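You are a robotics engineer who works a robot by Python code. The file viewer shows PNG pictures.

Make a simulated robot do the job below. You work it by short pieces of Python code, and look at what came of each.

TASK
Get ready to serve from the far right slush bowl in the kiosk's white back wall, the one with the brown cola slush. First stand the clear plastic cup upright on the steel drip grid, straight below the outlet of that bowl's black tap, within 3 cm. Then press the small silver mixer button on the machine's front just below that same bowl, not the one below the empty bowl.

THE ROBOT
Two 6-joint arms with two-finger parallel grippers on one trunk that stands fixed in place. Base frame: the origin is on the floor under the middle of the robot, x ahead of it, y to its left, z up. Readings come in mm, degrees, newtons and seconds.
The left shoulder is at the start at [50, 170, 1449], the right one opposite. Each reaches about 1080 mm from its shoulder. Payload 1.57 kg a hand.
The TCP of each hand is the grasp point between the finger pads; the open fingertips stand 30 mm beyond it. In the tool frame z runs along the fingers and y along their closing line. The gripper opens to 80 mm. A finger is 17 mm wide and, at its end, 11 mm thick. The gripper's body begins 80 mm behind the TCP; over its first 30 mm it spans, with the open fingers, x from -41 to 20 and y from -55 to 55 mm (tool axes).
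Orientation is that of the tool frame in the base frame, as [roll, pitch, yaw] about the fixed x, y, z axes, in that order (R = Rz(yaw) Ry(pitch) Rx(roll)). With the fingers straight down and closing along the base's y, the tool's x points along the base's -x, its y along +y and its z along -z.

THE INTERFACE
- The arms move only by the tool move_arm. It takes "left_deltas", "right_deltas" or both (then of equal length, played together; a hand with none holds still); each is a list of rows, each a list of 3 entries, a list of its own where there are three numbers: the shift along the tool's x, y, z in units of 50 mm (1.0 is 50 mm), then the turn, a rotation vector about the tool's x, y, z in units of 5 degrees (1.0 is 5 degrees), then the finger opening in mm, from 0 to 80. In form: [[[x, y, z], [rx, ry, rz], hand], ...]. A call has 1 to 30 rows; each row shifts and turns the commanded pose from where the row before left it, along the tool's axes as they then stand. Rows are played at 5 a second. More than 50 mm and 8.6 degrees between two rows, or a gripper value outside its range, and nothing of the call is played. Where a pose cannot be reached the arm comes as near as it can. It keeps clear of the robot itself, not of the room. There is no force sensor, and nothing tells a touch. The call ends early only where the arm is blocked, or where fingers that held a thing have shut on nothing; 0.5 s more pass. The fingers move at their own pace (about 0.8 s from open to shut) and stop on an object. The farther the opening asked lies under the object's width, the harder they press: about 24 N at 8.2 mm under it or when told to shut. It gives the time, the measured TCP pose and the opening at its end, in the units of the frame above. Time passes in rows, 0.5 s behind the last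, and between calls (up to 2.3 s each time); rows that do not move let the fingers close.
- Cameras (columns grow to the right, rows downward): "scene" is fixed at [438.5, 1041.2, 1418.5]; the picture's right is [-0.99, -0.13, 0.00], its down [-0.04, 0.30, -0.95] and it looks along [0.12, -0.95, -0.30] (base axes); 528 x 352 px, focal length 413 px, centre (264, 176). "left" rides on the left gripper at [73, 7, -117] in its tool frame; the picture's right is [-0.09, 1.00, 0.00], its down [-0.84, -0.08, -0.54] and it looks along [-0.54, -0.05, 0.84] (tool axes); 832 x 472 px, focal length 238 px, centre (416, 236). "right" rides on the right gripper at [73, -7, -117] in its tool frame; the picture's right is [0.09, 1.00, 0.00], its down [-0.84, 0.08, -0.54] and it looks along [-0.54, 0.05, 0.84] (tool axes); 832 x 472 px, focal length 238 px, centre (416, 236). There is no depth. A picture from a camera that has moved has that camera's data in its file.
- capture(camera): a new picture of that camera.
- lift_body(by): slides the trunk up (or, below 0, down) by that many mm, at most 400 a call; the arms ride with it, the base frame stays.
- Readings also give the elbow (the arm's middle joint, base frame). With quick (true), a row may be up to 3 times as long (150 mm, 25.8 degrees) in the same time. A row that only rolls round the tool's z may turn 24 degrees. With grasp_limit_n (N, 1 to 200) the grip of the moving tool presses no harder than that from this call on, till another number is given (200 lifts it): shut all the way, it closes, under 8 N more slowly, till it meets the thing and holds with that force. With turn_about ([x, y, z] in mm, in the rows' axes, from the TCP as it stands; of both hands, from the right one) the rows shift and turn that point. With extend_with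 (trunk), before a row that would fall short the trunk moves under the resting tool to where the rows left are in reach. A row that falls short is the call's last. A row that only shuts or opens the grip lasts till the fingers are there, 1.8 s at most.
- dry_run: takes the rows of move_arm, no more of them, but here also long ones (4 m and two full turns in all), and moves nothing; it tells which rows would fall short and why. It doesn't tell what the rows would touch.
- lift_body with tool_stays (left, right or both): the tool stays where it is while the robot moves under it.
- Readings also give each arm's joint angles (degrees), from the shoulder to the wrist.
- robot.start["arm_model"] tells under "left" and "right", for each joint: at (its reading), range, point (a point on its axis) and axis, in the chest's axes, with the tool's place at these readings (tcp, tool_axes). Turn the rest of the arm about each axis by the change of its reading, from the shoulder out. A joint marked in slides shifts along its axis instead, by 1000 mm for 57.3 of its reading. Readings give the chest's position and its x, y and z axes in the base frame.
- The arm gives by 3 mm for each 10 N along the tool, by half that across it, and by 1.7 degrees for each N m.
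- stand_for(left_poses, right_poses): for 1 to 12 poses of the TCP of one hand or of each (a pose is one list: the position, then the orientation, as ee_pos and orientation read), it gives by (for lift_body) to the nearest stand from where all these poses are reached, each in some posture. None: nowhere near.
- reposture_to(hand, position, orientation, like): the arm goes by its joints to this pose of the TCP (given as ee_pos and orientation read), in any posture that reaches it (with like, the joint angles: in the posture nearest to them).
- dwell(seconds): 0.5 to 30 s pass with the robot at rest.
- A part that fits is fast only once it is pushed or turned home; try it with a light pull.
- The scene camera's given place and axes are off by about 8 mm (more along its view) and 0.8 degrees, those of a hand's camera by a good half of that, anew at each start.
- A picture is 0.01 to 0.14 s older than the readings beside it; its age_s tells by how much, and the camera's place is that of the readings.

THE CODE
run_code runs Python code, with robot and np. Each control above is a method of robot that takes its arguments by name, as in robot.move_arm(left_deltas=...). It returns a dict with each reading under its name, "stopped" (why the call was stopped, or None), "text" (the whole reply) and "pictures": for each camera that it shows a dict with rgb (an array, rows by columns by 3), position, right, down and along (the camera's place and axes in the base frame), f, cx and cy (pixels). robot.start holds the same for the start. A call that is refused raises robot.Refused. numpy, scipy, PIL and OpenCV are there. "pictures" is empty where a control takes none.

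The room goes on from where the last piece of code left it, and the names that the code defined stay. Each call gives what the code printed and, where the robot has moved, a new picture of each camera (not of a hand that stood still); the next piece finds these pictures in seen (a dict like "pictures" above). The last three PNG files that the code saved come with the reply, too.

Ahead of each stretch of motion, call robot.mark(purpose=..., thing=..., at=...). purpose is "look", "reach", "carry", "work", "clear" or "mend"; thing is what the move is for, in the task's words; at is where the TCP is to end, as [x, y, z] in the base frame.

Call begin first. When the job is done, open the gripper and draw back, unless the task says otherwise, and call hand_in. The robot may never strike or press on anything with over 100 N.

Request:
begin()

```text
The code runs in /workdir/runs/start0.
clock: 0.0
left_ee_pos: [793.7, 171.0, 1227.4]
left_orientation: [-180.0, 0.0, -180.0]
left_opening: 79.9
left_joint angles: [0.0, 0.0, 8.7, 10.9, 0.0, -90.0, 0.0]
left_elbow: [690.2, 168.9, 1447.1]
right_ee_pos: [793.8, -170.8, 1227.6]
right_orientation: [-180.0, -0.1, 179.9]
right_opening: 79.9
right_joint angles: [0.0, 0.0, 8.5, 11.1, 0.0, -90.0, 0.0]
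right_elbow: [689.3, -170.2, 1449.1]
trunk travel left (down, up): [-954.0, 16.0]
chest position: [3.8, -0.8, 1449.1]
chest axes: [[1.0, 0.0, -0.0018], [0.0, 1.0, 0.0], [0.0018, 0.0, 1.0]]
at 0 s; pictures: scene, right, left
```

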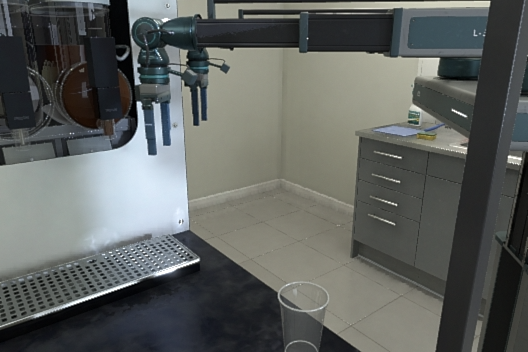

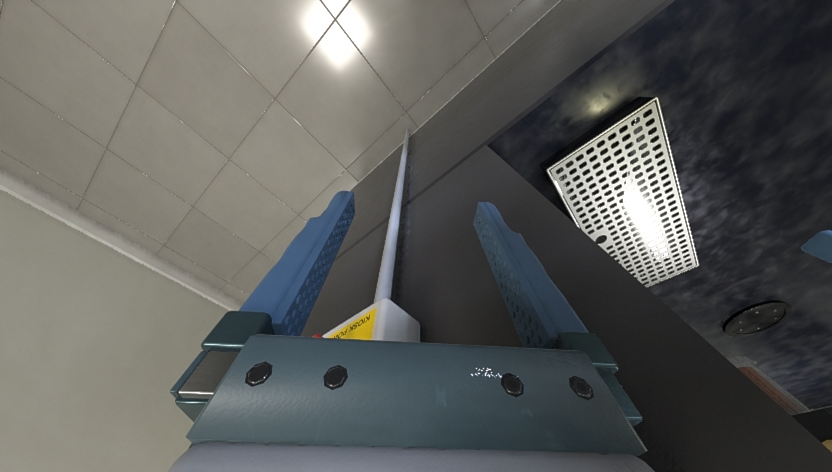

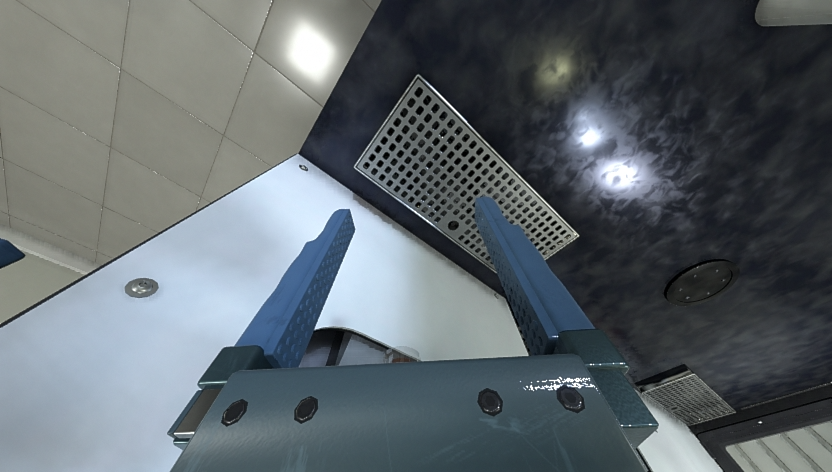

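```python
from PIL import Image
import json
print(robot.start.keys())
for k,v in robot.start.items():
    if k not in('pictures',): print(k, v)
P0=robot.start['pictures']
for c,p in P0.items():
    print(c,{k:v for k,v in p.items() if k!='rgb'})
    Image.fromarray(p['rgb']).save(f'{c}0.png')
im=Image.fromarray(P0['scene']['rgb'])
im.resize((528*3,352*3),Image.LANCZOS).save('s_big.png')
im.crop((0,0,200,180)).resize((1200,1080),Image.LANCZOS).save('s_crop.png')
```

```text
dict_keys(['stopped', 'text', 'clock', 'left_ee_pos', 'left_orientation', 'left_opening', 'left_joint angles', 'left_elbow', 'right_ee_pos', 'right_orientation', 'right_opening', 'right_joint angles', 'right_elbow', 'trunk travel left (down, up)', 'chest position', 'chest axes', 'pictures', 'arm_model'])
stopped None
text clock: 0.0
left_ee_pos: [793.7, 171.0, 1227.4]
left_orientation: [-180.0, 0.0, -180.0]
left_opening: 79.9
left_joint angles: [0.0, 0.0, 8.7, 10.9, 0.0, -90.0, 0.0]
left_elbow: [690.2, 168.9, 1447.1]
right_ee_pos: [793.8, -170.8, 1227.6]
right_orientation: [-180.0, -0.1, 179.9]
right_opening: 79.9
right_joint angles: [0.0, 0.0, 8.5, 11.1, 0.0, -90.0, 0.0]
right_elbow: [689.3, -170.2, 1449.1]
trunk travel left (down, up): [-954.0, 16.0]
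chest position: [3.8, -0.8, 1449.1]
chest axes: [[1.0, 0.0, -0.0018], [0.0, 1.0, 0.0], [0.0018, 0.0, 1.0]]
clock 0.0
left_ee_pos [793.7, 171.0, 1227.4]
left_orientation [-180.0, 0.0, -180.0]
left_opening 79.9
left_joint angles [0.0, 0.0, 8.7, 10.9, 0.0, -90.0, 0.0]
left_elbow [690.2, 168.9, 1447.1]
right_ee_pos [793.8, -170.8, 1227.6]
right_orientation [-180.0, -0.1, 179.9]
right_opening 79.9
right_joint angles [0.0, 0.0, 8.5, 11.1, 0.0, -90.0, 0.0]
right_elbow [689.3, -170.2, 1449.1]
trunk travel left (down, up) [-954.0, 16.0]
chest position [3.8, -0.8, 1449.1]
chest axes [[1.0, 0.0, -0.0018], [0.0, 1.0, 0.0], [0.0018, 0.0, 1.0]]
arm_model {'left': {'at': [0.0, 0.01, 8.7, 10.87, 0.0, -89.96, 0.0], 'range': [[-107.0, 107.0], [0.0, 0.0], [0.0, 14.0], [0.0, 14.0], [-164.0, 164.0], [-115.0, 115.0], [-172.0, 172.0]], 'point': [[47.6, 170.0, -109.2], [47.4, 170.0, 0.8], [479.2, 170.0, 1.6], [688.9, 170.0, 1.9], [688.9, 170.0, 1.9], [788.9, 170.0, 2.1], [789.1, 170.0, -62.9]], 'axis': [[-0.0018, 0.0, 1.0], [0.0, 0.0, 0.0], [1.0, 0.0, 0.0018], [1.0, 0.0, 0.0018], [-1.0, 0.0, -0.0018], [0.0, -1.0, -0.0001], [-0.0025, -0.0001, 1.0]], 'slides': [False, False, True, True, False, False, False], 'tcp': [789.4, 170.0, -217.9], 'tool_axes': [[-1.0, 0.0, -0.0025], [0.0, 1.0, 0.0001], [0.0025, 0.0001, -1.0]]}, 'right': {'at': [0.0, 0.01, 8.51, 11.06, 0.0, -89.96, 0.0], 'range': [[-107.0, 107.0], [0.0, 0.0], [0.0, 14.0], [0.0, 14.0], [-164.0, 164.0], [-115.0, 115.0], [-172.0, 172.0]], 'point': [[47.6, -170.0, -109.2], [47.4, -170.0, 0.8], [475.9, -170.0, 1.6], [688.9, -170.0, 1.9], [688.9, -170.0, 1.9], [788.9, -170.0, 2.1], [789.0, -170.0, -62.9]], 'axis': [[0.0018, 0.0, -1.0], [0.0, 0.0, 0.0], [1.0, 0.0, 0.0018], [1.0, 0.0, 0.0018], [1.0, 0.0, 0.0018], [0.0, -1.0, 0.0001], [0.0025, -0.0001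, -1.0]], 'slides': [False, False, True, True, False, False, False], 'tcp': [789.4, -170.0, -217.9], 'tool_axes': [[-1.0, 0.0001, -0.0025], [0.0001, 1.0, -0.0001], [0.0025, -0.0001, -1.0]]}}
scene {'position': array([ 438.5, 1041.2, 1418.5]), 'right': array([-0.9921, -0.1255,  0.    ]), 'down': array([-0.0381,  0.3012, -0.9528]), 'along': array([ 0.1196, -0.9453, -0.3036]), 'f': 412.9, 'cx': 264.0, 'cy': 176.0, 'age_s': 0.105}
right {'position': array([ 721.6, -177.4, 1345. ]), 'right': array([-9.330e-02,  9.957e-01,  3.000e-04]), 'down': array([0.8374, 0.0784, 0.5409]), 'along': array([ 0.5385,  0.0508, -0.841 ]), 'f': 238.3, 'cx': 416.0, 'cy': 236.0, 'age_s': 0.092}
left {'position': array([ 719.8,  176.3, 1344.1]), 'right': array([ 0.0923,  0.9958, -0.0017]), 'down': array([ 0.8372, -0.0767,  0.5415]), 'along': array([ 0.5391, -0.0515, -0.8406]), 'f': 238.3, 'cx': 416.0, 'cy': 236.0, 'age_s': 0.122}
at 0 s; pictures: left0.png, s_big.png, s_crop.png
```

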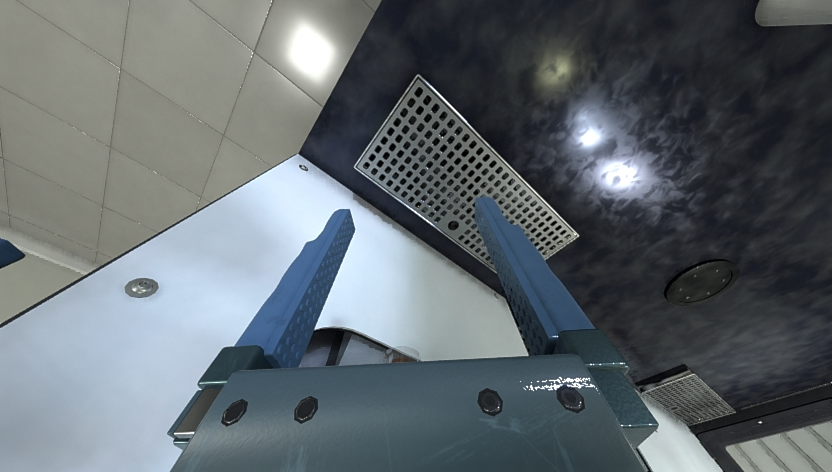

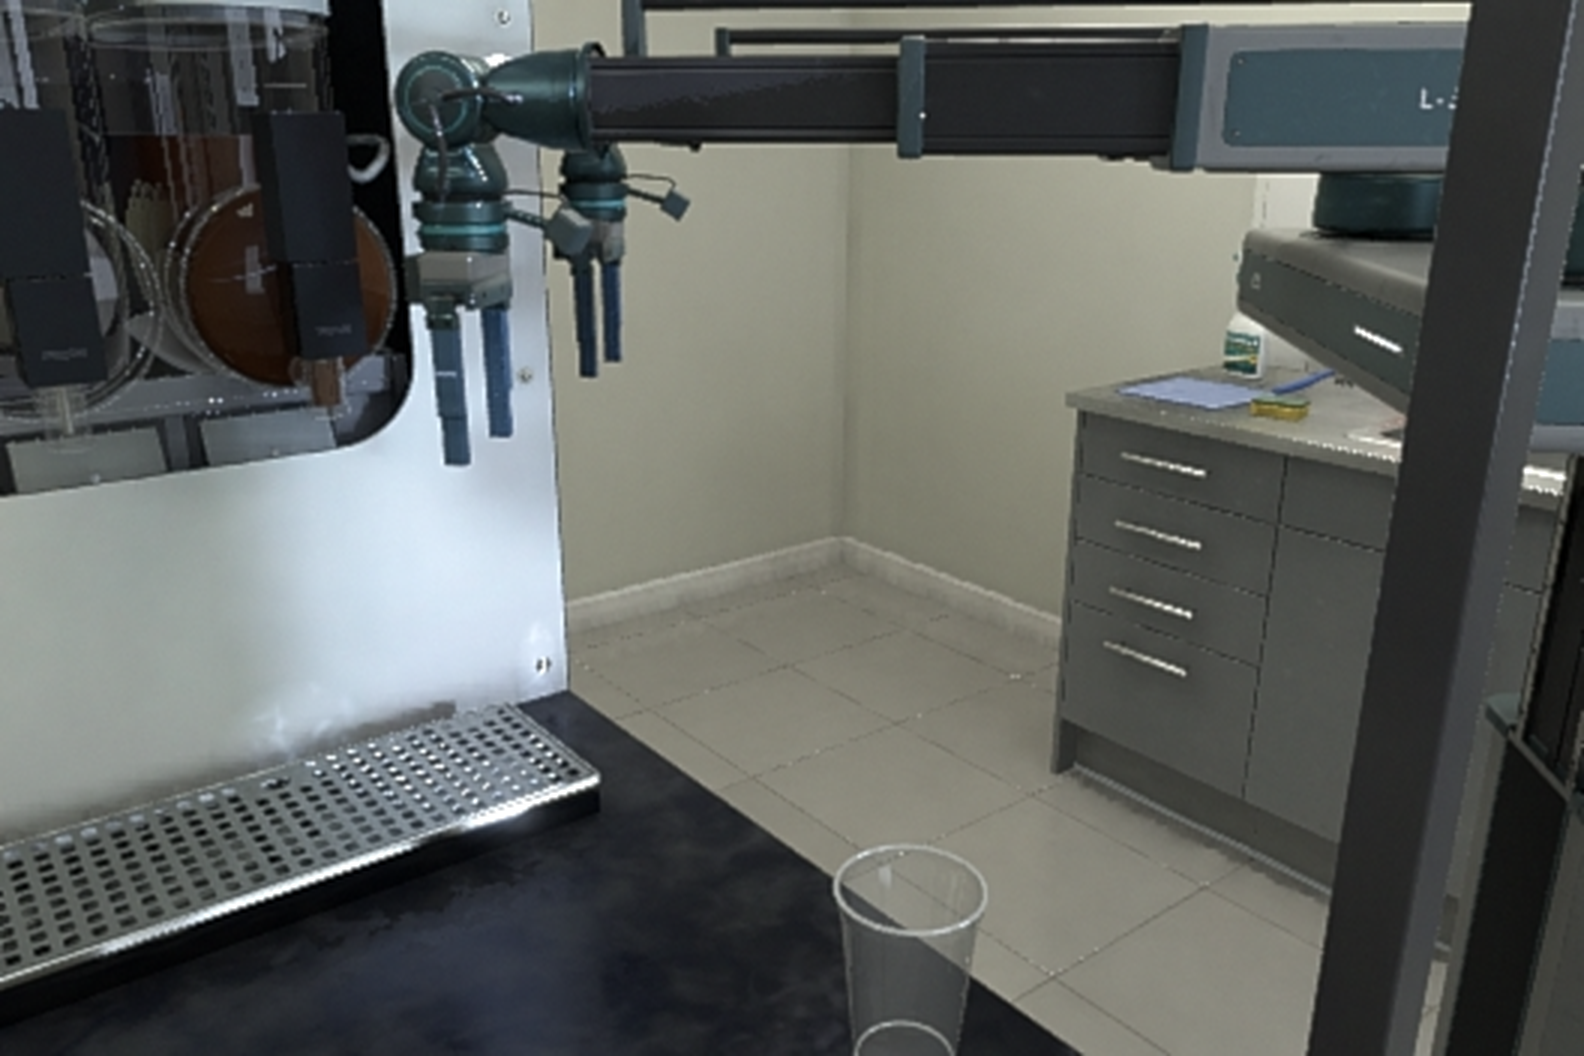

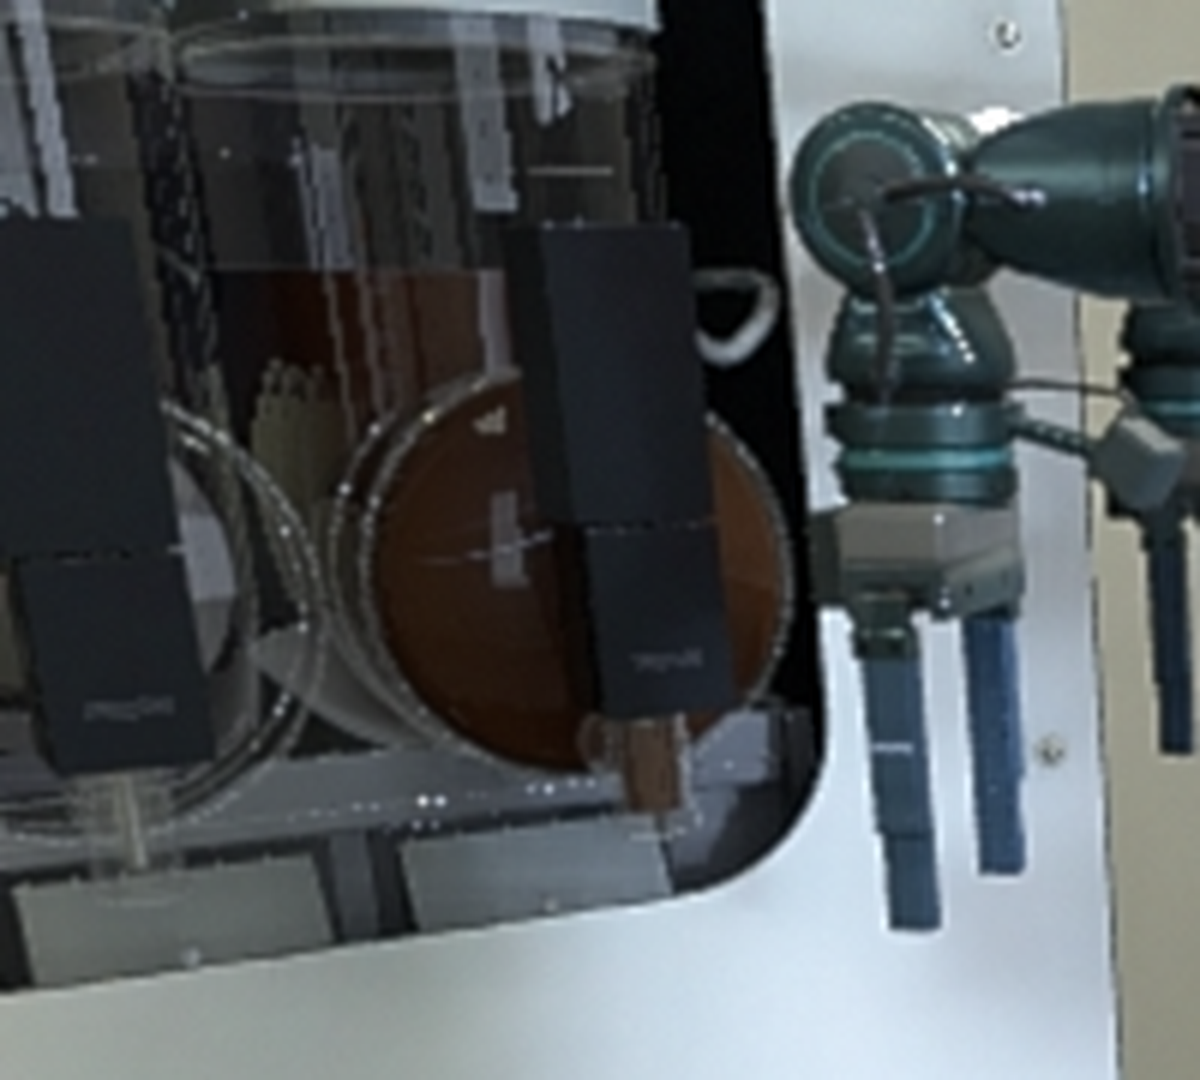

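```python
def ray(p,u,v):
    d=np.array(p['along'])+np.array(p['right'])*(u-p['cx'])/p['f']+np.array(p['down'])*(v-p['cy'])/p['f']
    return np.array(p['position'],float), d/np.linalg.norm(d)
def tri(obs):
    A=np.zeros((3,3));b=np.zeros(3);rs=[]
    for p,u,v in obs:
        o,d=ray(p,u,v);M=np.eye(3)-np.outer(d,d);A+=M;b+=M@o;rs.append((o,M))
    X=np.linalg.solve(A,b)
    return X.round(1),[round(float(np.linalg.norm(M@(X-o))),1) for o,M in rs]
def proj(p,X):
    d=np.array(X,float)-p['position'];z=d@p['along']
    return np.array([p['cx']+p['f']*(d@p['right'])/z,p['cy']+p['f']*(d@p['down'])/z])
def onz(p,u,v,z):
    o,d=ray(p,u,v);return o+d*(z-o[2])/d[2]
def crop(p,box,s,name,gamma=1.0):
    from PIL import ImageDraw
    a=p['rgb']
    if gamma!=1: a=(255*(a/255.)**gamma).astype(np.uint8)
    im=Image.fromarray(a).crop(box).resize(((box[2]-box[0])*s,(box[3]-box[1])*s),Image.BICUBIC)
    d=ImageDraw.Draw(im)
    st=10 if s>=6 else 20 if s>=3 else 50
    for x in range((box[0]//st+1)*st,box[2],st):
        d.line([((x-box[0])*s,0),((x-box[0])*s,8)],fill=(255,255,0));d.text(((x-box[0])*s+2,8),str(x),fill=(255,255,0))
    for y in range((box[1]//st+1)*st,box[3],st):
        d.line([(0,(y-box[1])*s),(8,(y-box[1])*s)],fill=(255,255,0));d.text((10,(y-box[1])*s-4),str(y),fill=(255,255,0))
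    im.save(name);return im
S,L,R=P0['scene'],P0['left'],P0['right']
print('grid front right',tri([(S,199.7,258),(L,418,74),(R,657,97)]))
print('grid back right',tri([(S,171,234),(L,355,167),(R,547,169)]))
print('grid front left',tri([(L,579,236),(R,698,265)]))
print('corner',tri([(S,189.5,230),(L,299,153),(R,487,145)]))
print('screw low',tri([(S,181,221.5),(L,303.5,167.5)]))
print('screw mid',tri([(S,175,125),(L,142,288)]))
crop(S,(250,260,360,352),10,'a.png',0.7)
crop(L,(700,0,832,80),8,'b.png',0.7)
crop(L,(280,300,460,380),8,'c.png',0.7)
```

```text
grid front right (array([706.2, 181.4, 930.9]), [3.6, 4.1, 2.8])
grid back right (array([825.5,  60. , 930.8]), [8.6, 7.3, 2.7])
grid front left (array([1005.6,  478.6,  937.3]), [4.3, 4.3])
corner (array([803.4, -44. , 895.4]), [5.1, 5.4, 2.8])
screw low (array([824.6, -36.4, 921.9]), [3.4, 3.4])
screw mid (array([ 830.7,  -52.5, 1207.2]), [5.1, 5.1])
at 0 s; pictures: a.png, b.png, c.png
```

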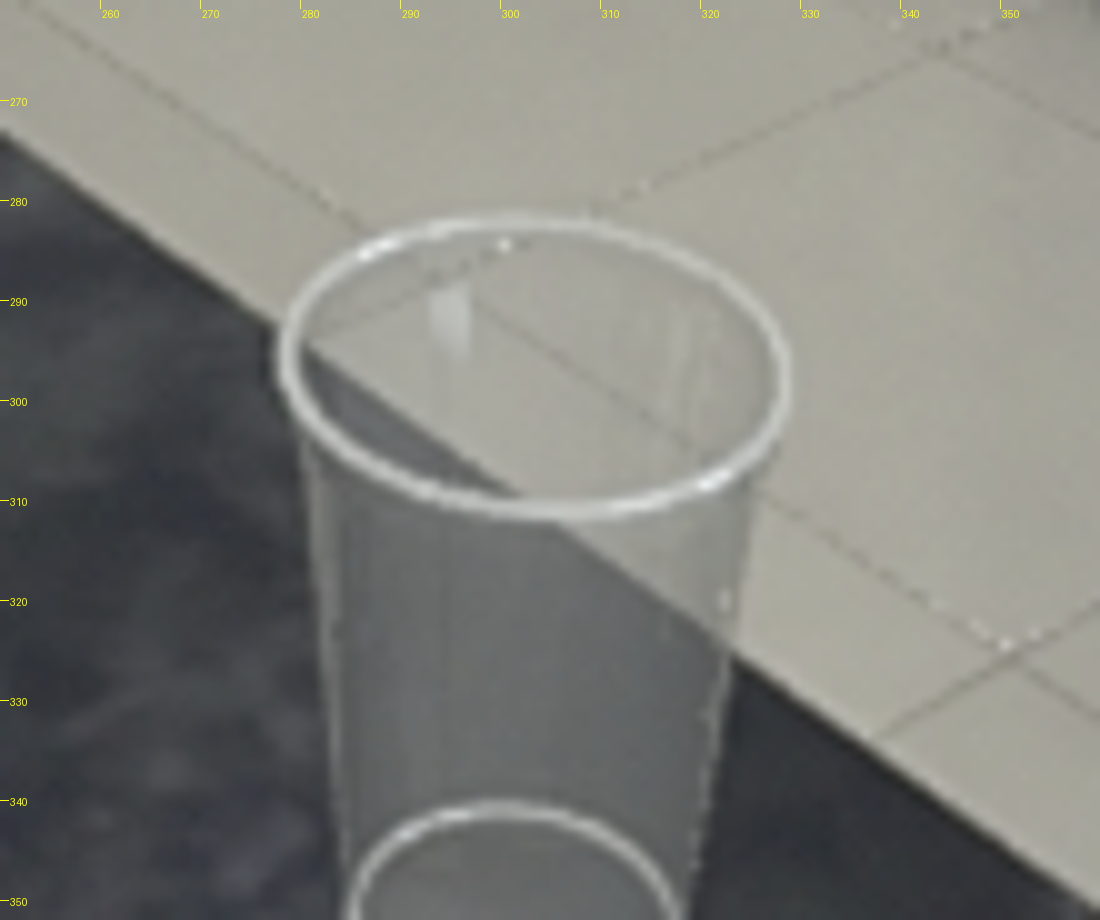

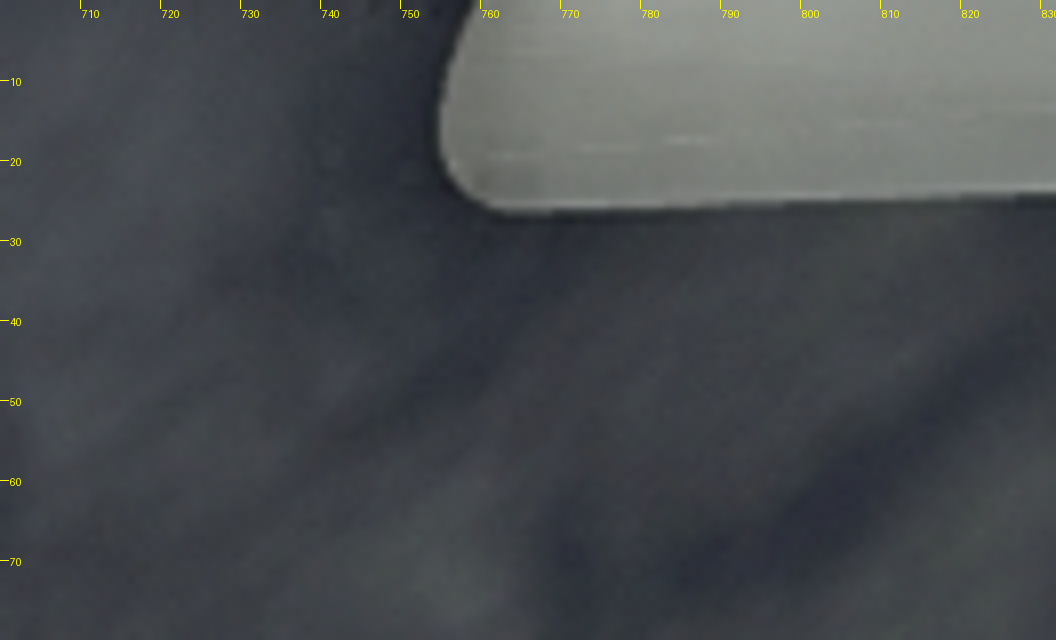

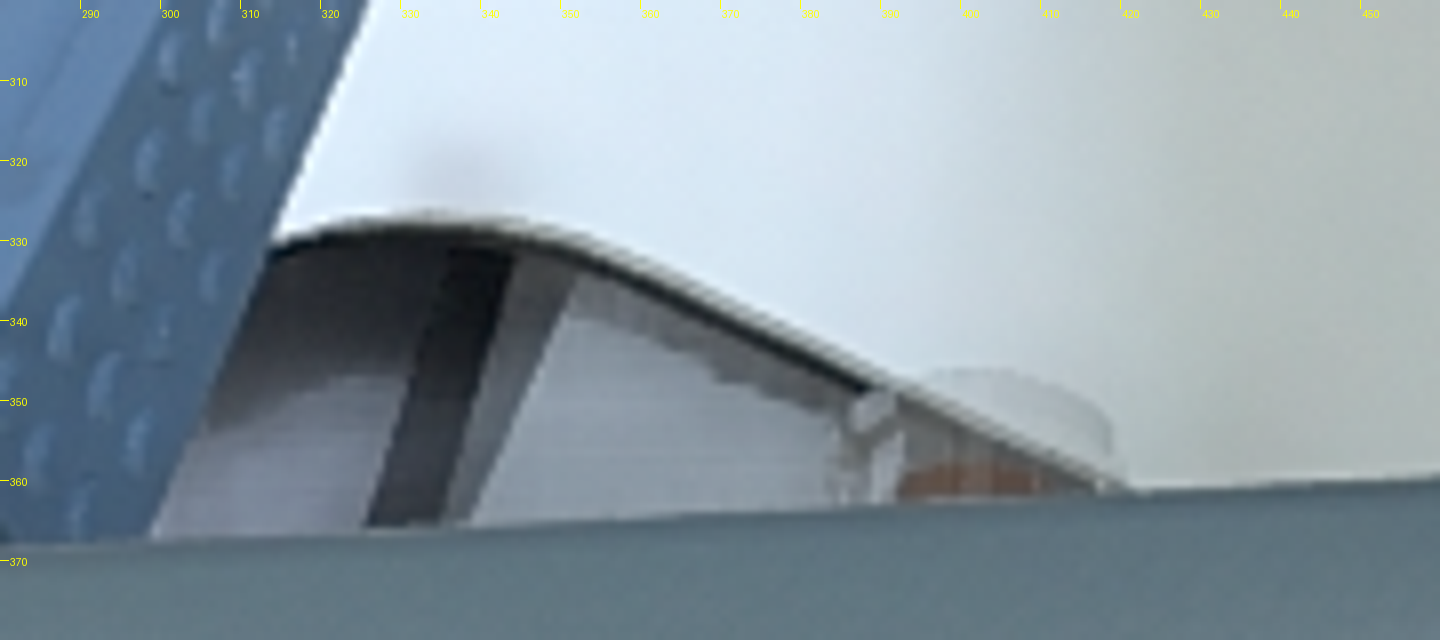

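```python
for z in (895,900,905):
    b=onz(S,301.2,352.2,z);o,d=ray(S,303.6,296.2)
    t=((b-o)[:2]@d[:2])/(d[:2]@d[:2]);top=o+t*d
    print(z,b.round(1),top.round(1),'rim d',(52*((top-o)@S['along'])/S['f']).round(1),'bot d',(35*((b-o)@S['along'])/S['f']).round(1))
print('outlet',tri([(S,109.5,138.5),(L,402,355)]))
for h,y in(('l',171),('r',-170.8)):
    for s in(1,-1):
        print(h,s,proj(S,[793.7,y+s*45.5,1197.4]))
crop(S,(125,60,235,170),9,'a.png',0.7)
crop(S,(55,105,145,165),14,'b.png',0.7)
crop(R,(280,100,520,360),4,'c.png',0.7)
```

```text
895 [448.8 430.8 895. ] [ 447.9  430.8 1010.7] rim d 88.4 bot d 62.5
900 [448.7 436.6 900. ] [ 447.8  436.6 1014.6] rim d 87.6 bot d 61.9
905 [448.6 442.5 905. ] [ 447.7  442.5 1018.5] rim d 86.7 bot d 61.3
outlet (array([ 922. ,  143.6, 1214.3]), [7.5, 7.5])
l 1 [148.42562697 152.19330365]
l -1 [163.45558074 142.68841188]
r 1 [193.83863628 123.47427064]
r -1 [202.11929478 118.2376103 ]
at 0 s; pictures: a.png, b.png, c.png
```

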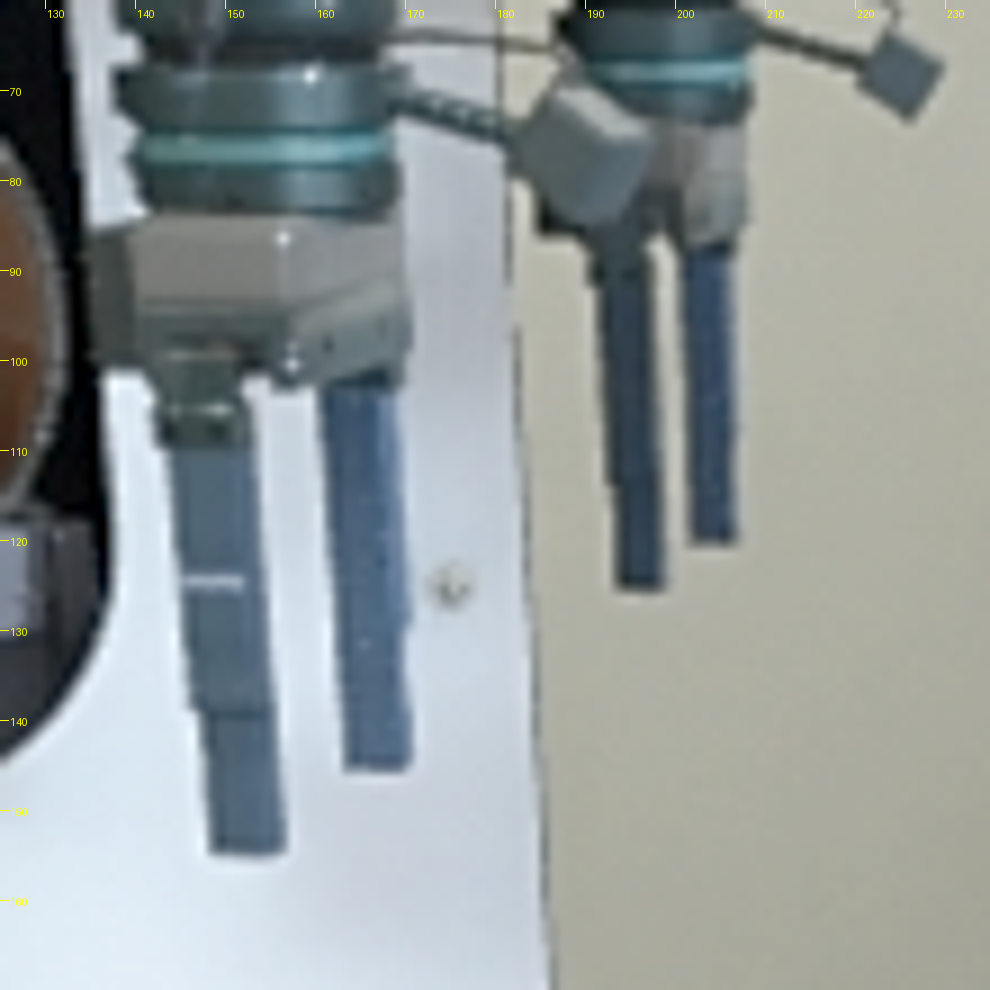

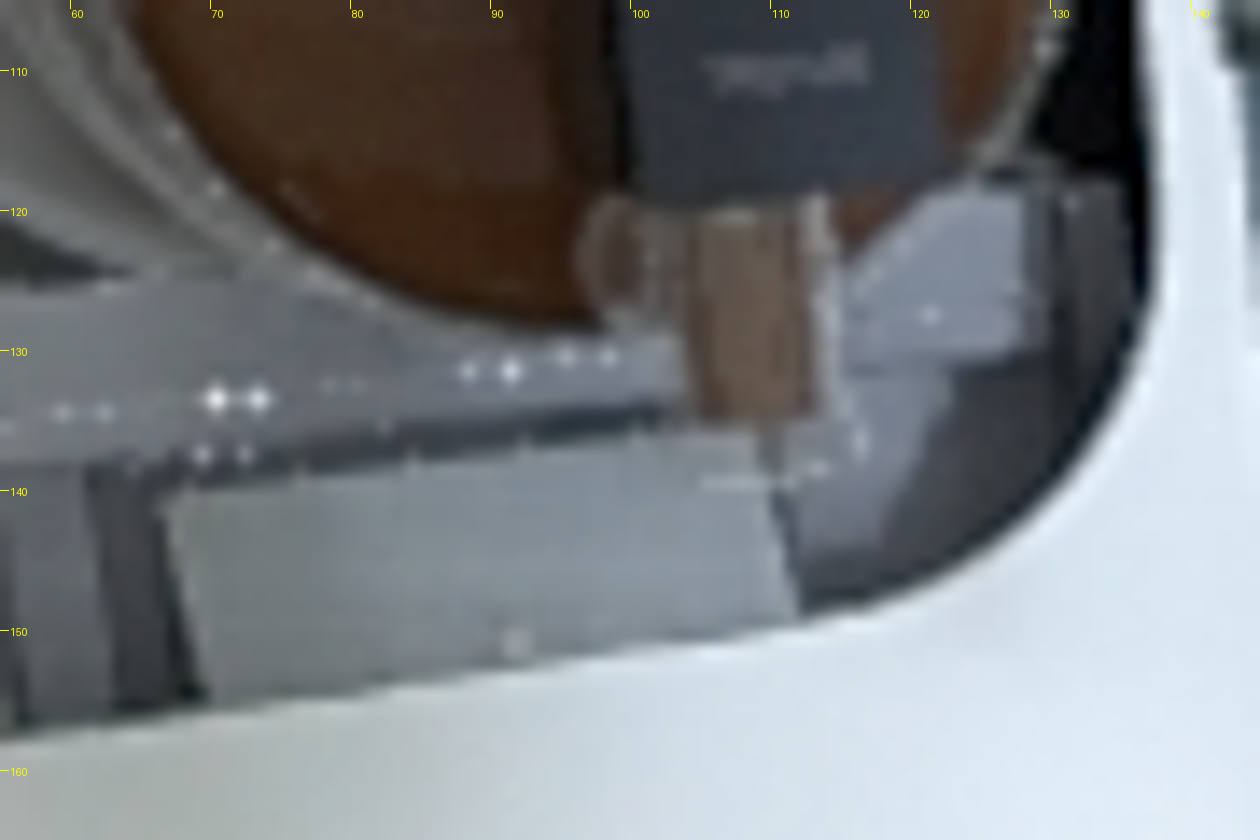

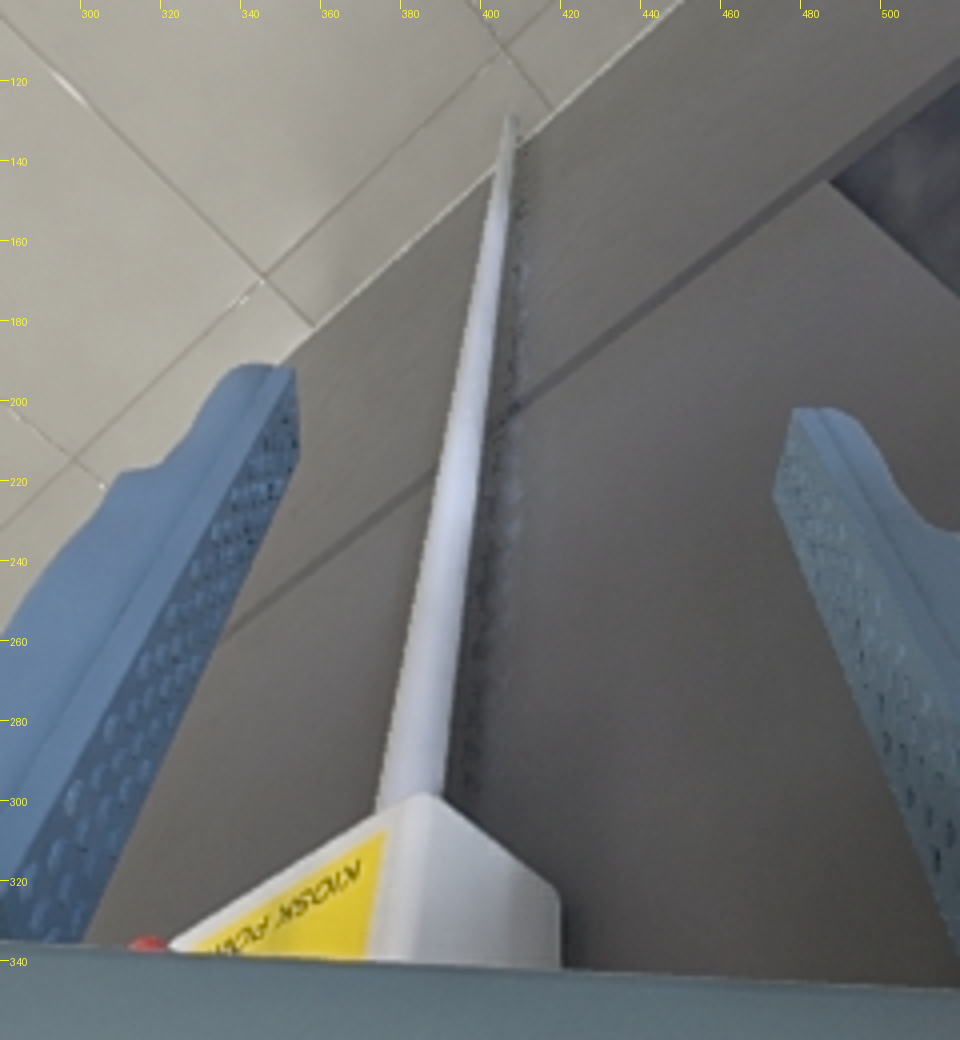

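```python
crop(L,(285,55,525,255),6,'a.png',0.8)
crop(R,(470,80,720,300),5,'b.png',0.8)
crop(S,(70,205,220,295),10,'c.png',0.8)
```

```text
at 0 s; pictures: a.png, b.png, c.png
```

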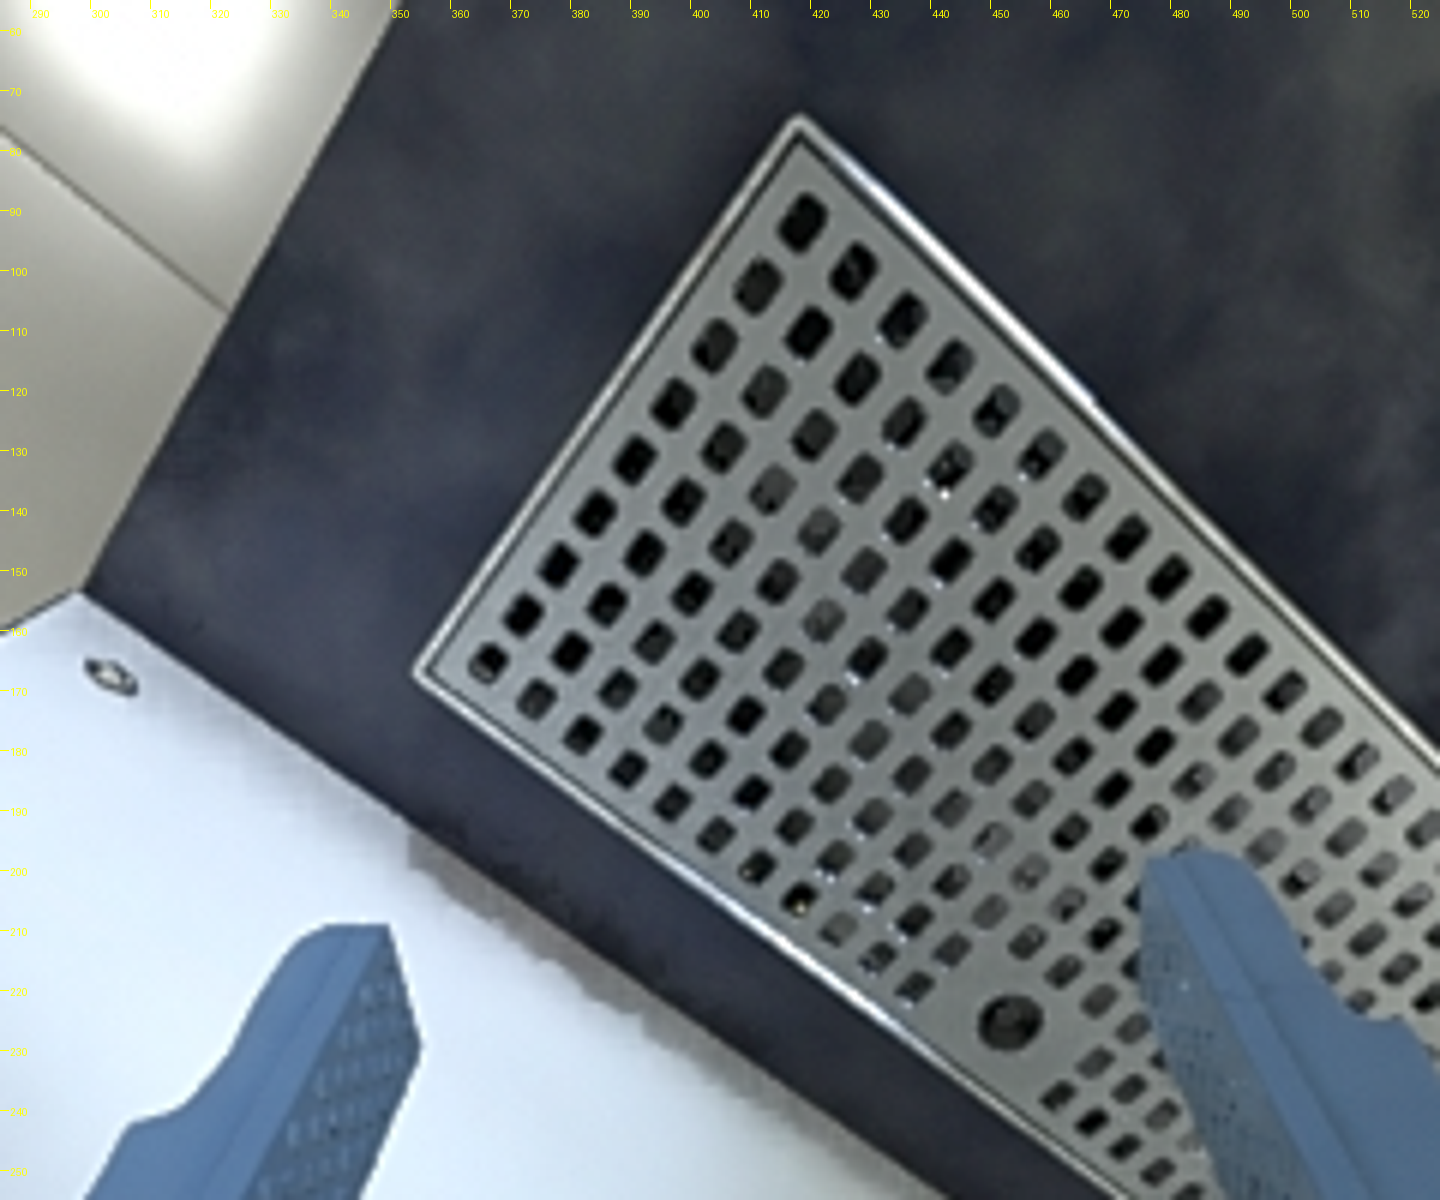

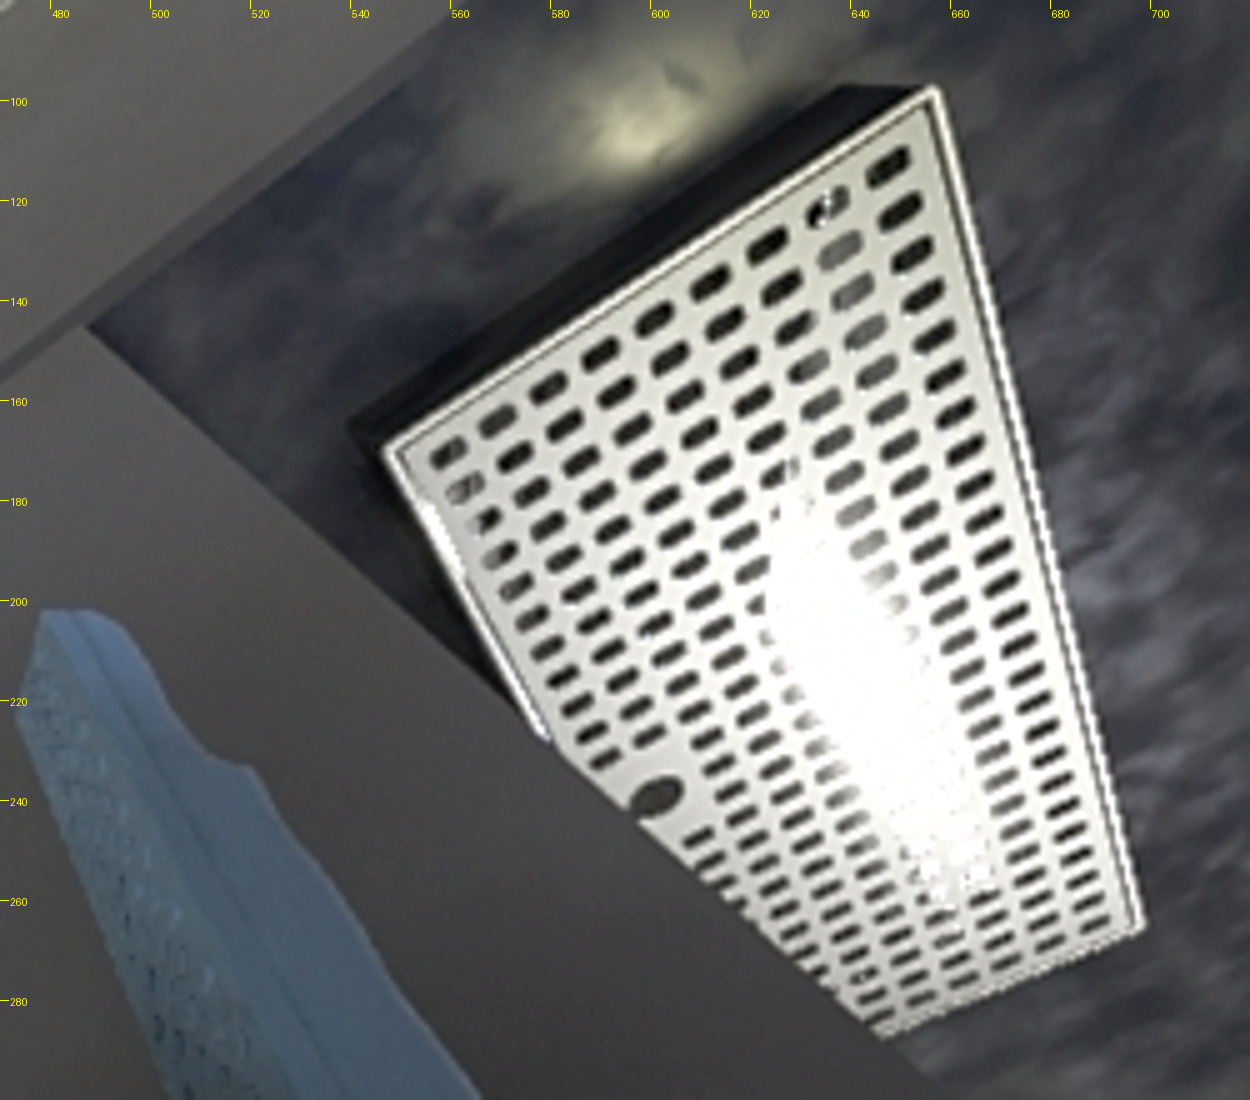

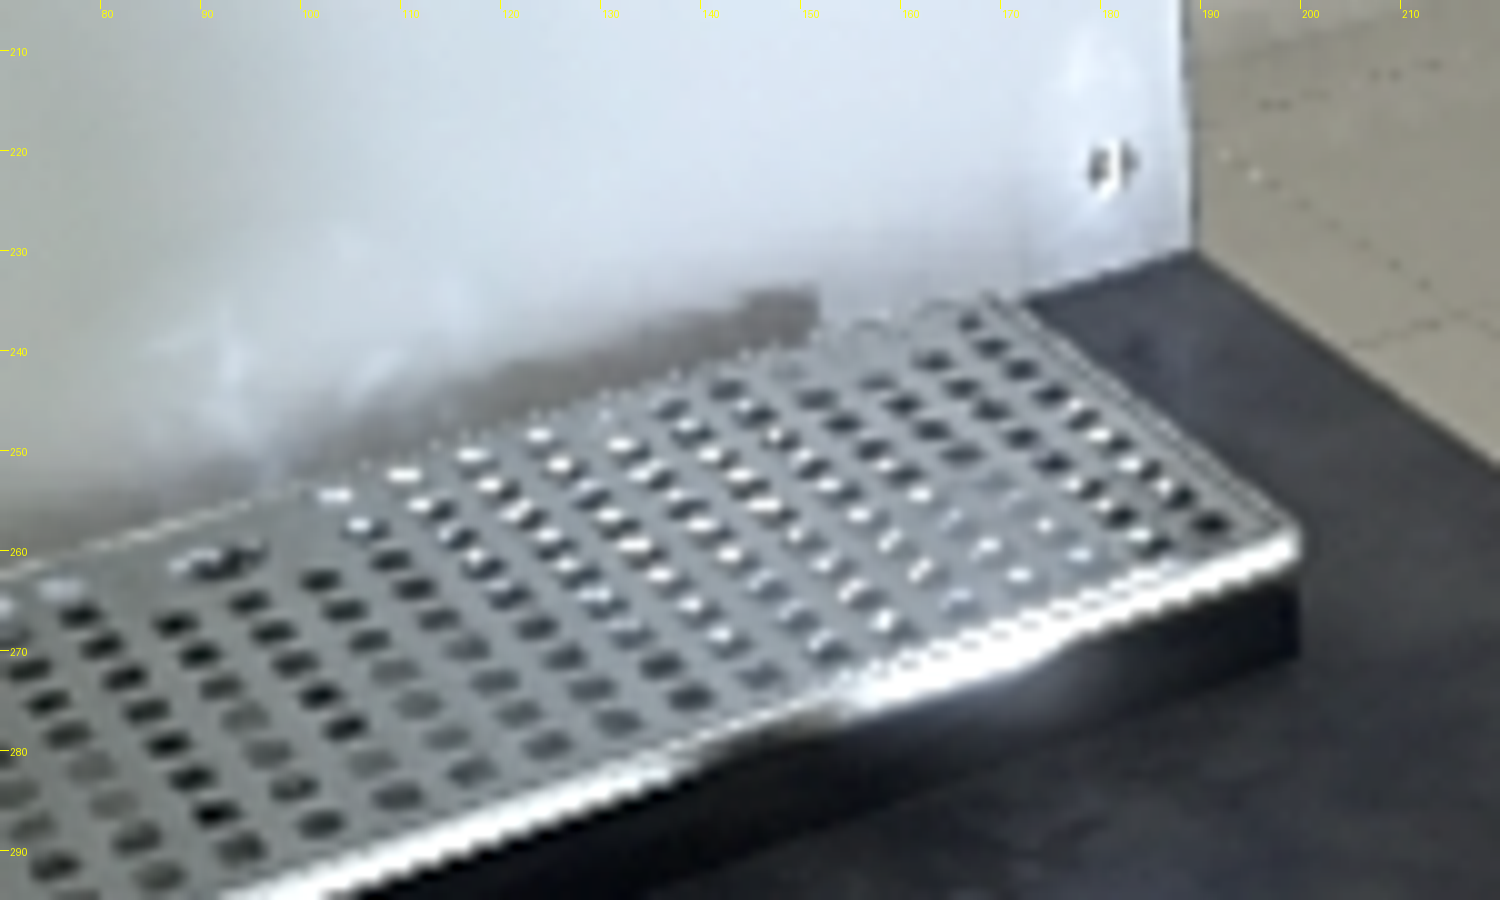

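```python
from scipy.spatial.transform import Rotation as Rot, Slerp
from scipy.optimize import least_squares
def Rm(o): return Rot.from_euler('xyz',o,degrees=True).as_matrix()
def corr(p,c):
    M=np.array([p['right'],p['down'],p['along']]).T
    M2=M@Rot.from_rotvec(np.radians(c[3:])).as_matrix()
    q=dict(p);q['position']=np.array(p['position'])+M@c[:3];q['right'],q['down'],q['along']=M2.T
    return q
PIC={'S0':('scene',S),'L0':('left',L),'R0':('right',R)}
st=robot.start
def toolpt(r,h,v): return np.array(r[h+'_ee_pos'])+Rm(r[h+'_orientation'])@np.array(v,float)
V0=dict(ox=803,oy=-44,yaw=45,zc=900,zg=932,hu=100,hn=70,du=16.5,dn=18,g0=88,g1=510,n0=58,n1=228,zr=932,bu=300,bn=80,s1u=20,s1z=922,s2u=20,s2z=1207,ou=215,on=50,oz=1214)
def K(V,u,n,z):
    a=np.radians(V['yaw']);return np.array([V['ox']+u*np.cos(a)-n*np.sin(a),V['oy']+u*np.sin(a)+n*np.cos(a),z])
def toK(V,X):
    a=np.radians(V['yaw']);d=np.array(X[:2])-[V['ox'],V['oy']]
    return np.array([d@[np.cos(a),np.sin(a)],d@[-np.sin(a),np.cos(a)],X[2]])
hole=lambda i,j:(lambda V:K(V,V['hu']+i*V['du'],V['hn']+j*V['dn'],V['zg']))
kp=lambda *n:(lambda V:K(V,*[V[x] if isinstance(x,str) else x for x in n]))
fix=lambda X:(lambda V:X)
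cl=lambda x,y:(285+x/6,55+y/6); cr=lambda x,y:(470+x/5,80+y/5); cs=lambda x,y:(70+x/10,205+y/10)
OBS=[]
def add(f,s=0.5,**kw):
    for k,uv in kw.items(): OBS.append((f,k,np.array(uv,float),s))
add(hole(0,8),L0=cl(803,222),R0=cr(888,166),S0=cs(1211,523))
add(hole(0,0),L0=cl(488,663),R0=cr(448,453),S0=cs(966,322))
add(hole(0,4),L0=cl(634,459),R0=cr(654,319))
add(hole(10,0),L0=cl(915,988),R0=cr(604,760),S0=cs(337,497))
add(hole(10,8),L0=cl(1209,616),R0=cr(993,551))
add(hole(5,8),L0=cl(1043,454),R0=cr(945,375))
add(hole(24,8),R0=cr(1095,925))
add(kp('bu','bn','zg'),L0=cl(1011,1022),R0=cr(656,797),S0=cs(218,563))
add(kp('g0','n1','zr'),0.8,L0=cl(799,110),R0=cr(938,83),S0=cs(1305,532))
add(kp('g0','n0','zr'),0.8,L0=cl(409,673),R0=cr(380,450),S0=cs(990,290))
add(kp('g1','n1','zr'),0.8,L0=(579.5,236),R0=cr(1148,928))
add(kp('g1','n0','zr'),0.8,R0=cr(884,1040))
add(kp('g0','n1','zc'),1.0,R0=cr(842,84),S0=cs(1302,655))
add(kp(0,0,'zc'),0.7,L0=cl(80,590),R0=cr(86,326),S0=cs(1194,249))
add(kp('s1u',2,'s1z'),L0=cl(111,677),S0=cs(1112,165))
add(kp('s2u',2,'s2z'),0.8,L0=(142,287.7),S0=(175,125.2))
V0['w1']=230; add(kp('w1',0,'zc'),0.7,L0=cl(950,1198))
V0['w2']=230; add(kp(0,'w2','zc'),0.7,L0=cl(402,0))
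V0['w3']=600; add(kp(0,'w3','zc'),0.7,S0=(359,351))
V0['w4']=150; add(kp(0,'w4','zc'),0.7,R0=cr(520,0))
add(kp('ou','on','oz'),1.0,S0=(109.3,137.5),L0=(402.5,355))
for h,s,uv in(('left',51,(152.5,155)),('left',-40,(167,145.6)),('right',51,(196,125.7)),('right',-40,(204.3,120.6))):
    add(fix(toolpt(st,h,[0,s if s<0 else 46,30])),0.7,S0=uv)
add(fix(toolpt(st,'left',[8.5,-40,30])),1.5,L0=cl(388,925))
add(fix(toolpt(st,'left',[-8.5,-40,30])),1.5,L0=cl(423,1048))
add(fix(toolpt(st,'left',[8.5,40,30])),1.5,L0=cl(1145,858))
add(fix(toolpt(st,'right',[8.5,40,30])),1.5,R0=cr(42,611))
add(fix(toolpt(st,'right',[-8.5,40,30])),1.5,R0=cr(16,718))
add(fix(toolpt(st,'right',[8.5,-40,30])),1.5,R0=(353.7,191.7))
CAMS=['scene','left','right']
SIG={'scene':[5,5,10,.5,.5,.5],'left':[3,3,5,.3,.3,.3],'right':[3,3,5,.3,.3,.3]}
def solve(verbose=True):
    global V,C
    names=list(V0)
    def un(x): return dict(zip(names,x[18:])),{c:x[6*i:6*i+6] for i,c in enumerate(CAMS)}
    def res(x):
        V,C=un(x);Q={k:corr(p,C[c]) for k,(c,p) in PIC.items()}
        return np.concatenate([(proj(Q[k],f(V))-uv)/s for f,k,uv,s in OBS]+[C[c]/SIG[c] for c in CAMS])
    r=least_squares(res,np.r_[np.zeros(18),[V0[n] for n in names]],loss='soft_l1',f_scale=2)
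    V,C=un(r.x);sd=np.sqrt(np.diag(np.linalg.pinv(r.jac.T@r.jac)))
    V0.update(V)
    if verbose:
        print({n:(round(V[n],1),round(s,1)) for n,s in zip(names,sd[18:].tolist())}.__repr__().replace('np.float64',''))
        print({c:C[c].round(2).tolist() for c in C})
        e=r.fun[:2*len(OBS)].reshape(-1,2);print('rms',np.sqrt((e**2).mean()))
        for (f,k,uv,s),x in zip(OBS,e):
            if np.abs(x).max()>1.8: print('  big',k,uv.round(1),(x*s).round(1))
def Q(k): return corr(PIC[k][1],C[PIC[k][0]])
solve()
Sc=Q('S0')
b=onz(Sc,301.2,352.2,V['zc']+2);o,d=ray(Sc,303.6,296.2)
t=((b-o)[:2]@d[:2])/(d[:2]@d[:2]);print('cup',b,o+t*d)
def onK(p,u,v,ax,val):
    o,d=ray(p,u,v);a=toK(V,o);b=toK(V,o+d)-a;return a+b*(val-a[ax])/b[ax]
print('button if on tap axis',onK(Sc,91.7,150.7,0,V['ou']))
print('sill',onK(Sc,91.7,152.8,1,0),onK(Sc,55,158,1,0),onK(Sc,137.5,122,1,0),onK(Q('L0'),392,348,1,0))
print('tap front',onK(Sc,111,119.5,0,V['ou']),onK(Sc,106,87,0,V['ou']),onK(Sc,102,38,0,V['ou']))
for u in(437,480): print('post',[K(V,*onK(Sc,u,350,0,x)).round(0) for x in(0,20,40)])
```

```text
{'ox': ((806.9), 1.3), 'oy': ((-40.9), 1.2), 'yaw': ((45.1), 0.2), 'zc': ((897.1), 2.0), 'zg': ((931.7), 1.7), 'hu': ((104.9), 0.8), 'hn': ((72.0), 0.9), 'du': ((16.3), 0.1), 'dn': ((17.4), 0.1), 'g0': ((89.7), 0.9), 'g1': ((514.1), 3.5), 'n0': ((56.8), 1.4), 'n1': ((227.4), 1.3), 'zr': ((932.3), 1.9), 'bu': ((301.5), 1.5), 'bn': ((82.3), 1.1), 's1u': ((25.0), 1.0), 's1z': ((933.4), 2.2), 's2u': ((24.7), 1.4), 's2z': ((1217.1), 1.3), 'ou': ((217.5), 2.0), 'on': ((50.0), 2.9), 'oz': ((1214.9), 2.0), 'w1': ((356.2), 2.6), 'w2': ((183.7), 1.4), 'w3': ((647.4), 3.7), 'w4': ((154.6), 1.5)}
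{'scene': [-3.13, -2.08, -10.32, 0.16, -0.15, -0.18], 'left': [3.4, -2.51, 5.84, 0.22, 0.06, 0.06], 'right': [-0.31, -0.54, 3.79, -0.11, 0.01, 0.24]}
rms 4.151329229511618
  big L0 [486.5 157.7] [6.2 6. ]
  big R0 [546. 170.] [ 1.6 -0.2]
  big R0 [646.8 288. ] [-28.7  11.8]
cup [451.93344351 435.32935469 899.10741058] [ 451.23353937  435.3170905  1015.23320044]
button if on tap axis [ 217.49662858 -119.50734827 1150.443954  ]
sill [ 249.03328543    0.         1173.668144  ] [ 331.37345659    0.         1173.9138033 ] [ 128.05127845    0.         1236.40196252] [ 2.38426905e+02 -2.84217094e-14  1.17523700e+03]
tap front [ 217.49662858   75.21653229 1262.35023342] [ 217.49662858   65.08887093 1334.39092475] [ 217.49662858   74.89672605 1438.74104003]
post [array([250., 514., 993.]), array([ 257.,  535., 1009.]), array([ 265.,  556., 1026.])]
post [array([ 209.,  554., 1031.]), array([ 218.,  574., 1047.]), array([ 227.,  593., 1062.])]
at 0 s; pictures: none, as the robot has not moved
```

```python
OBS[:]=[o for o in OBS if not (o[1]=='R0' and abs(o[2][0]-646.8)<.1) and not (o[1]=='L0' and abs(o[2][0]-486.5)<.1)]
add(hole(9,8),L0=cl(1209,616))
solve()
Sc=Q('S0')
b=onz(Sc,301.2,352.2,V['zc']+2);o,d=ray(Sc,303.6,296.2)
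t=((b-o)[:2]@d[:2])/(d[:2]@d[:2]);print('cup',b,o+t*d)
print('button if on tap axis',onK(Sc,91.7,150.7,0,V['ou']))
def Rtool(head,pitch,up=True,roll=0):
    h,p=np.radians([head,pitch]);z=np.array([np.cos(h)*np.cos(p),np.sin(h)*np.cos(p),-np.sin(p)])
    x=np.array([np.cos(h)*np.sin(p),np.sin(h)*np.sin(p),np.cos(p)])*(1 if up else -1)
    return np.array([x,np.cross(z,x),z]).T@Rot.from_euler('z',roll,degrees=True).as_matrix()
def rows_from(poses,p0,R0):
    rows=[]
    for p,Rr,g in poses:
        rows.append([(R0.T@(p-p0)/50).tolist(),(np.degrees(Rot.from_matrix(R0.T@Rr).as_rotvec())/5).tolist(),float(g)]);p0,R0=p,Rr
    return rows
p0=np.array(st['left_ee_pos']);R0=Rm(st['left_orientation'])
print(robot.dry_run(left_deltas=[[[0,0,0.5],[0,0,0],80]]*8)['text'])
print(robot.dry_run(left_deltas=rows_from([(np.array([700,250,1330.]),Rtool(0,35,False),80)],p0,R0))['text'])
```

```text
{'ox': ((806.9), 1.3), 'oy': ((-41.0), 1.2), 'yaw': ((45.0), 0.2), 'zc': ((897.5), 1.9), 'zg': ((932.1), 1.6), 'hu': ((104.8), 0.8), 'hn': ((72.1), 0.9), 'du': ((16.4), 0.1), 'dn': ((17.4), 0.1), 'g0': ((89.5), 0.9), 'g1': ((514.5), 3.4), 'n0': ((55.2), 1.2), 'n1': ((227.6), 1.3), 'zr': ((932.3), 1.9), 'bu': ((301.3), 1.5), 'bn': ((82.7), 1.1), 's1u': ((25.1), 1.0), 's1z': ((933.8), 2.2), 's2u': ((24.7), 1.4), 's2z': ((1217.1), 1.3), 'ou': ((217.3), 2.0), 'on': ((50.6), 2.9), 'oz': ((1215.0), 2.0), 'w1': ((356.1), 2.6), 'w2': ((183.4), 1.4), 'w3': ((647.3), 3.6), 'w4': ((154.5), 1.5)}
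{'scene': [-3.5, -1.62, -9.6, 0.18, -0.14, -0.11], 'left': [3.57, -2.77, 6.02, 0.16, 0.0, 0.04], 'right': [-0.37, -0.53, 3.93, -0.12, 0.03, 0.29]}
rms 0.4520543610261255
cup [452.63623523 435.8318699  899.53597903] [ 451.81251865  435.81721912 1015.43296829]
button if on tap axis [ 217.29712964 -120.17380675 1150.55847004]
left hand would fall short: row 1, 2, 3, 4, 5, 6, 7, 8 (row 1: the arm can't take that pose from this posture; short by 25.0 mm and 0.0 degrees; the last pose is in reach with the trunk moved by -200.0 mm; with extend_with the robot looks for a place from which the rows are in reach)
left hand would fall short: row 1 (row 1: the arm can't take that pose from this posture; short by 159.0 mm and 54.0 degrees; no clear posture reaches the last pose from here; with extend_with the robot looks for a place from which the rows are in reach)
at 0 s; pictures: scene
```

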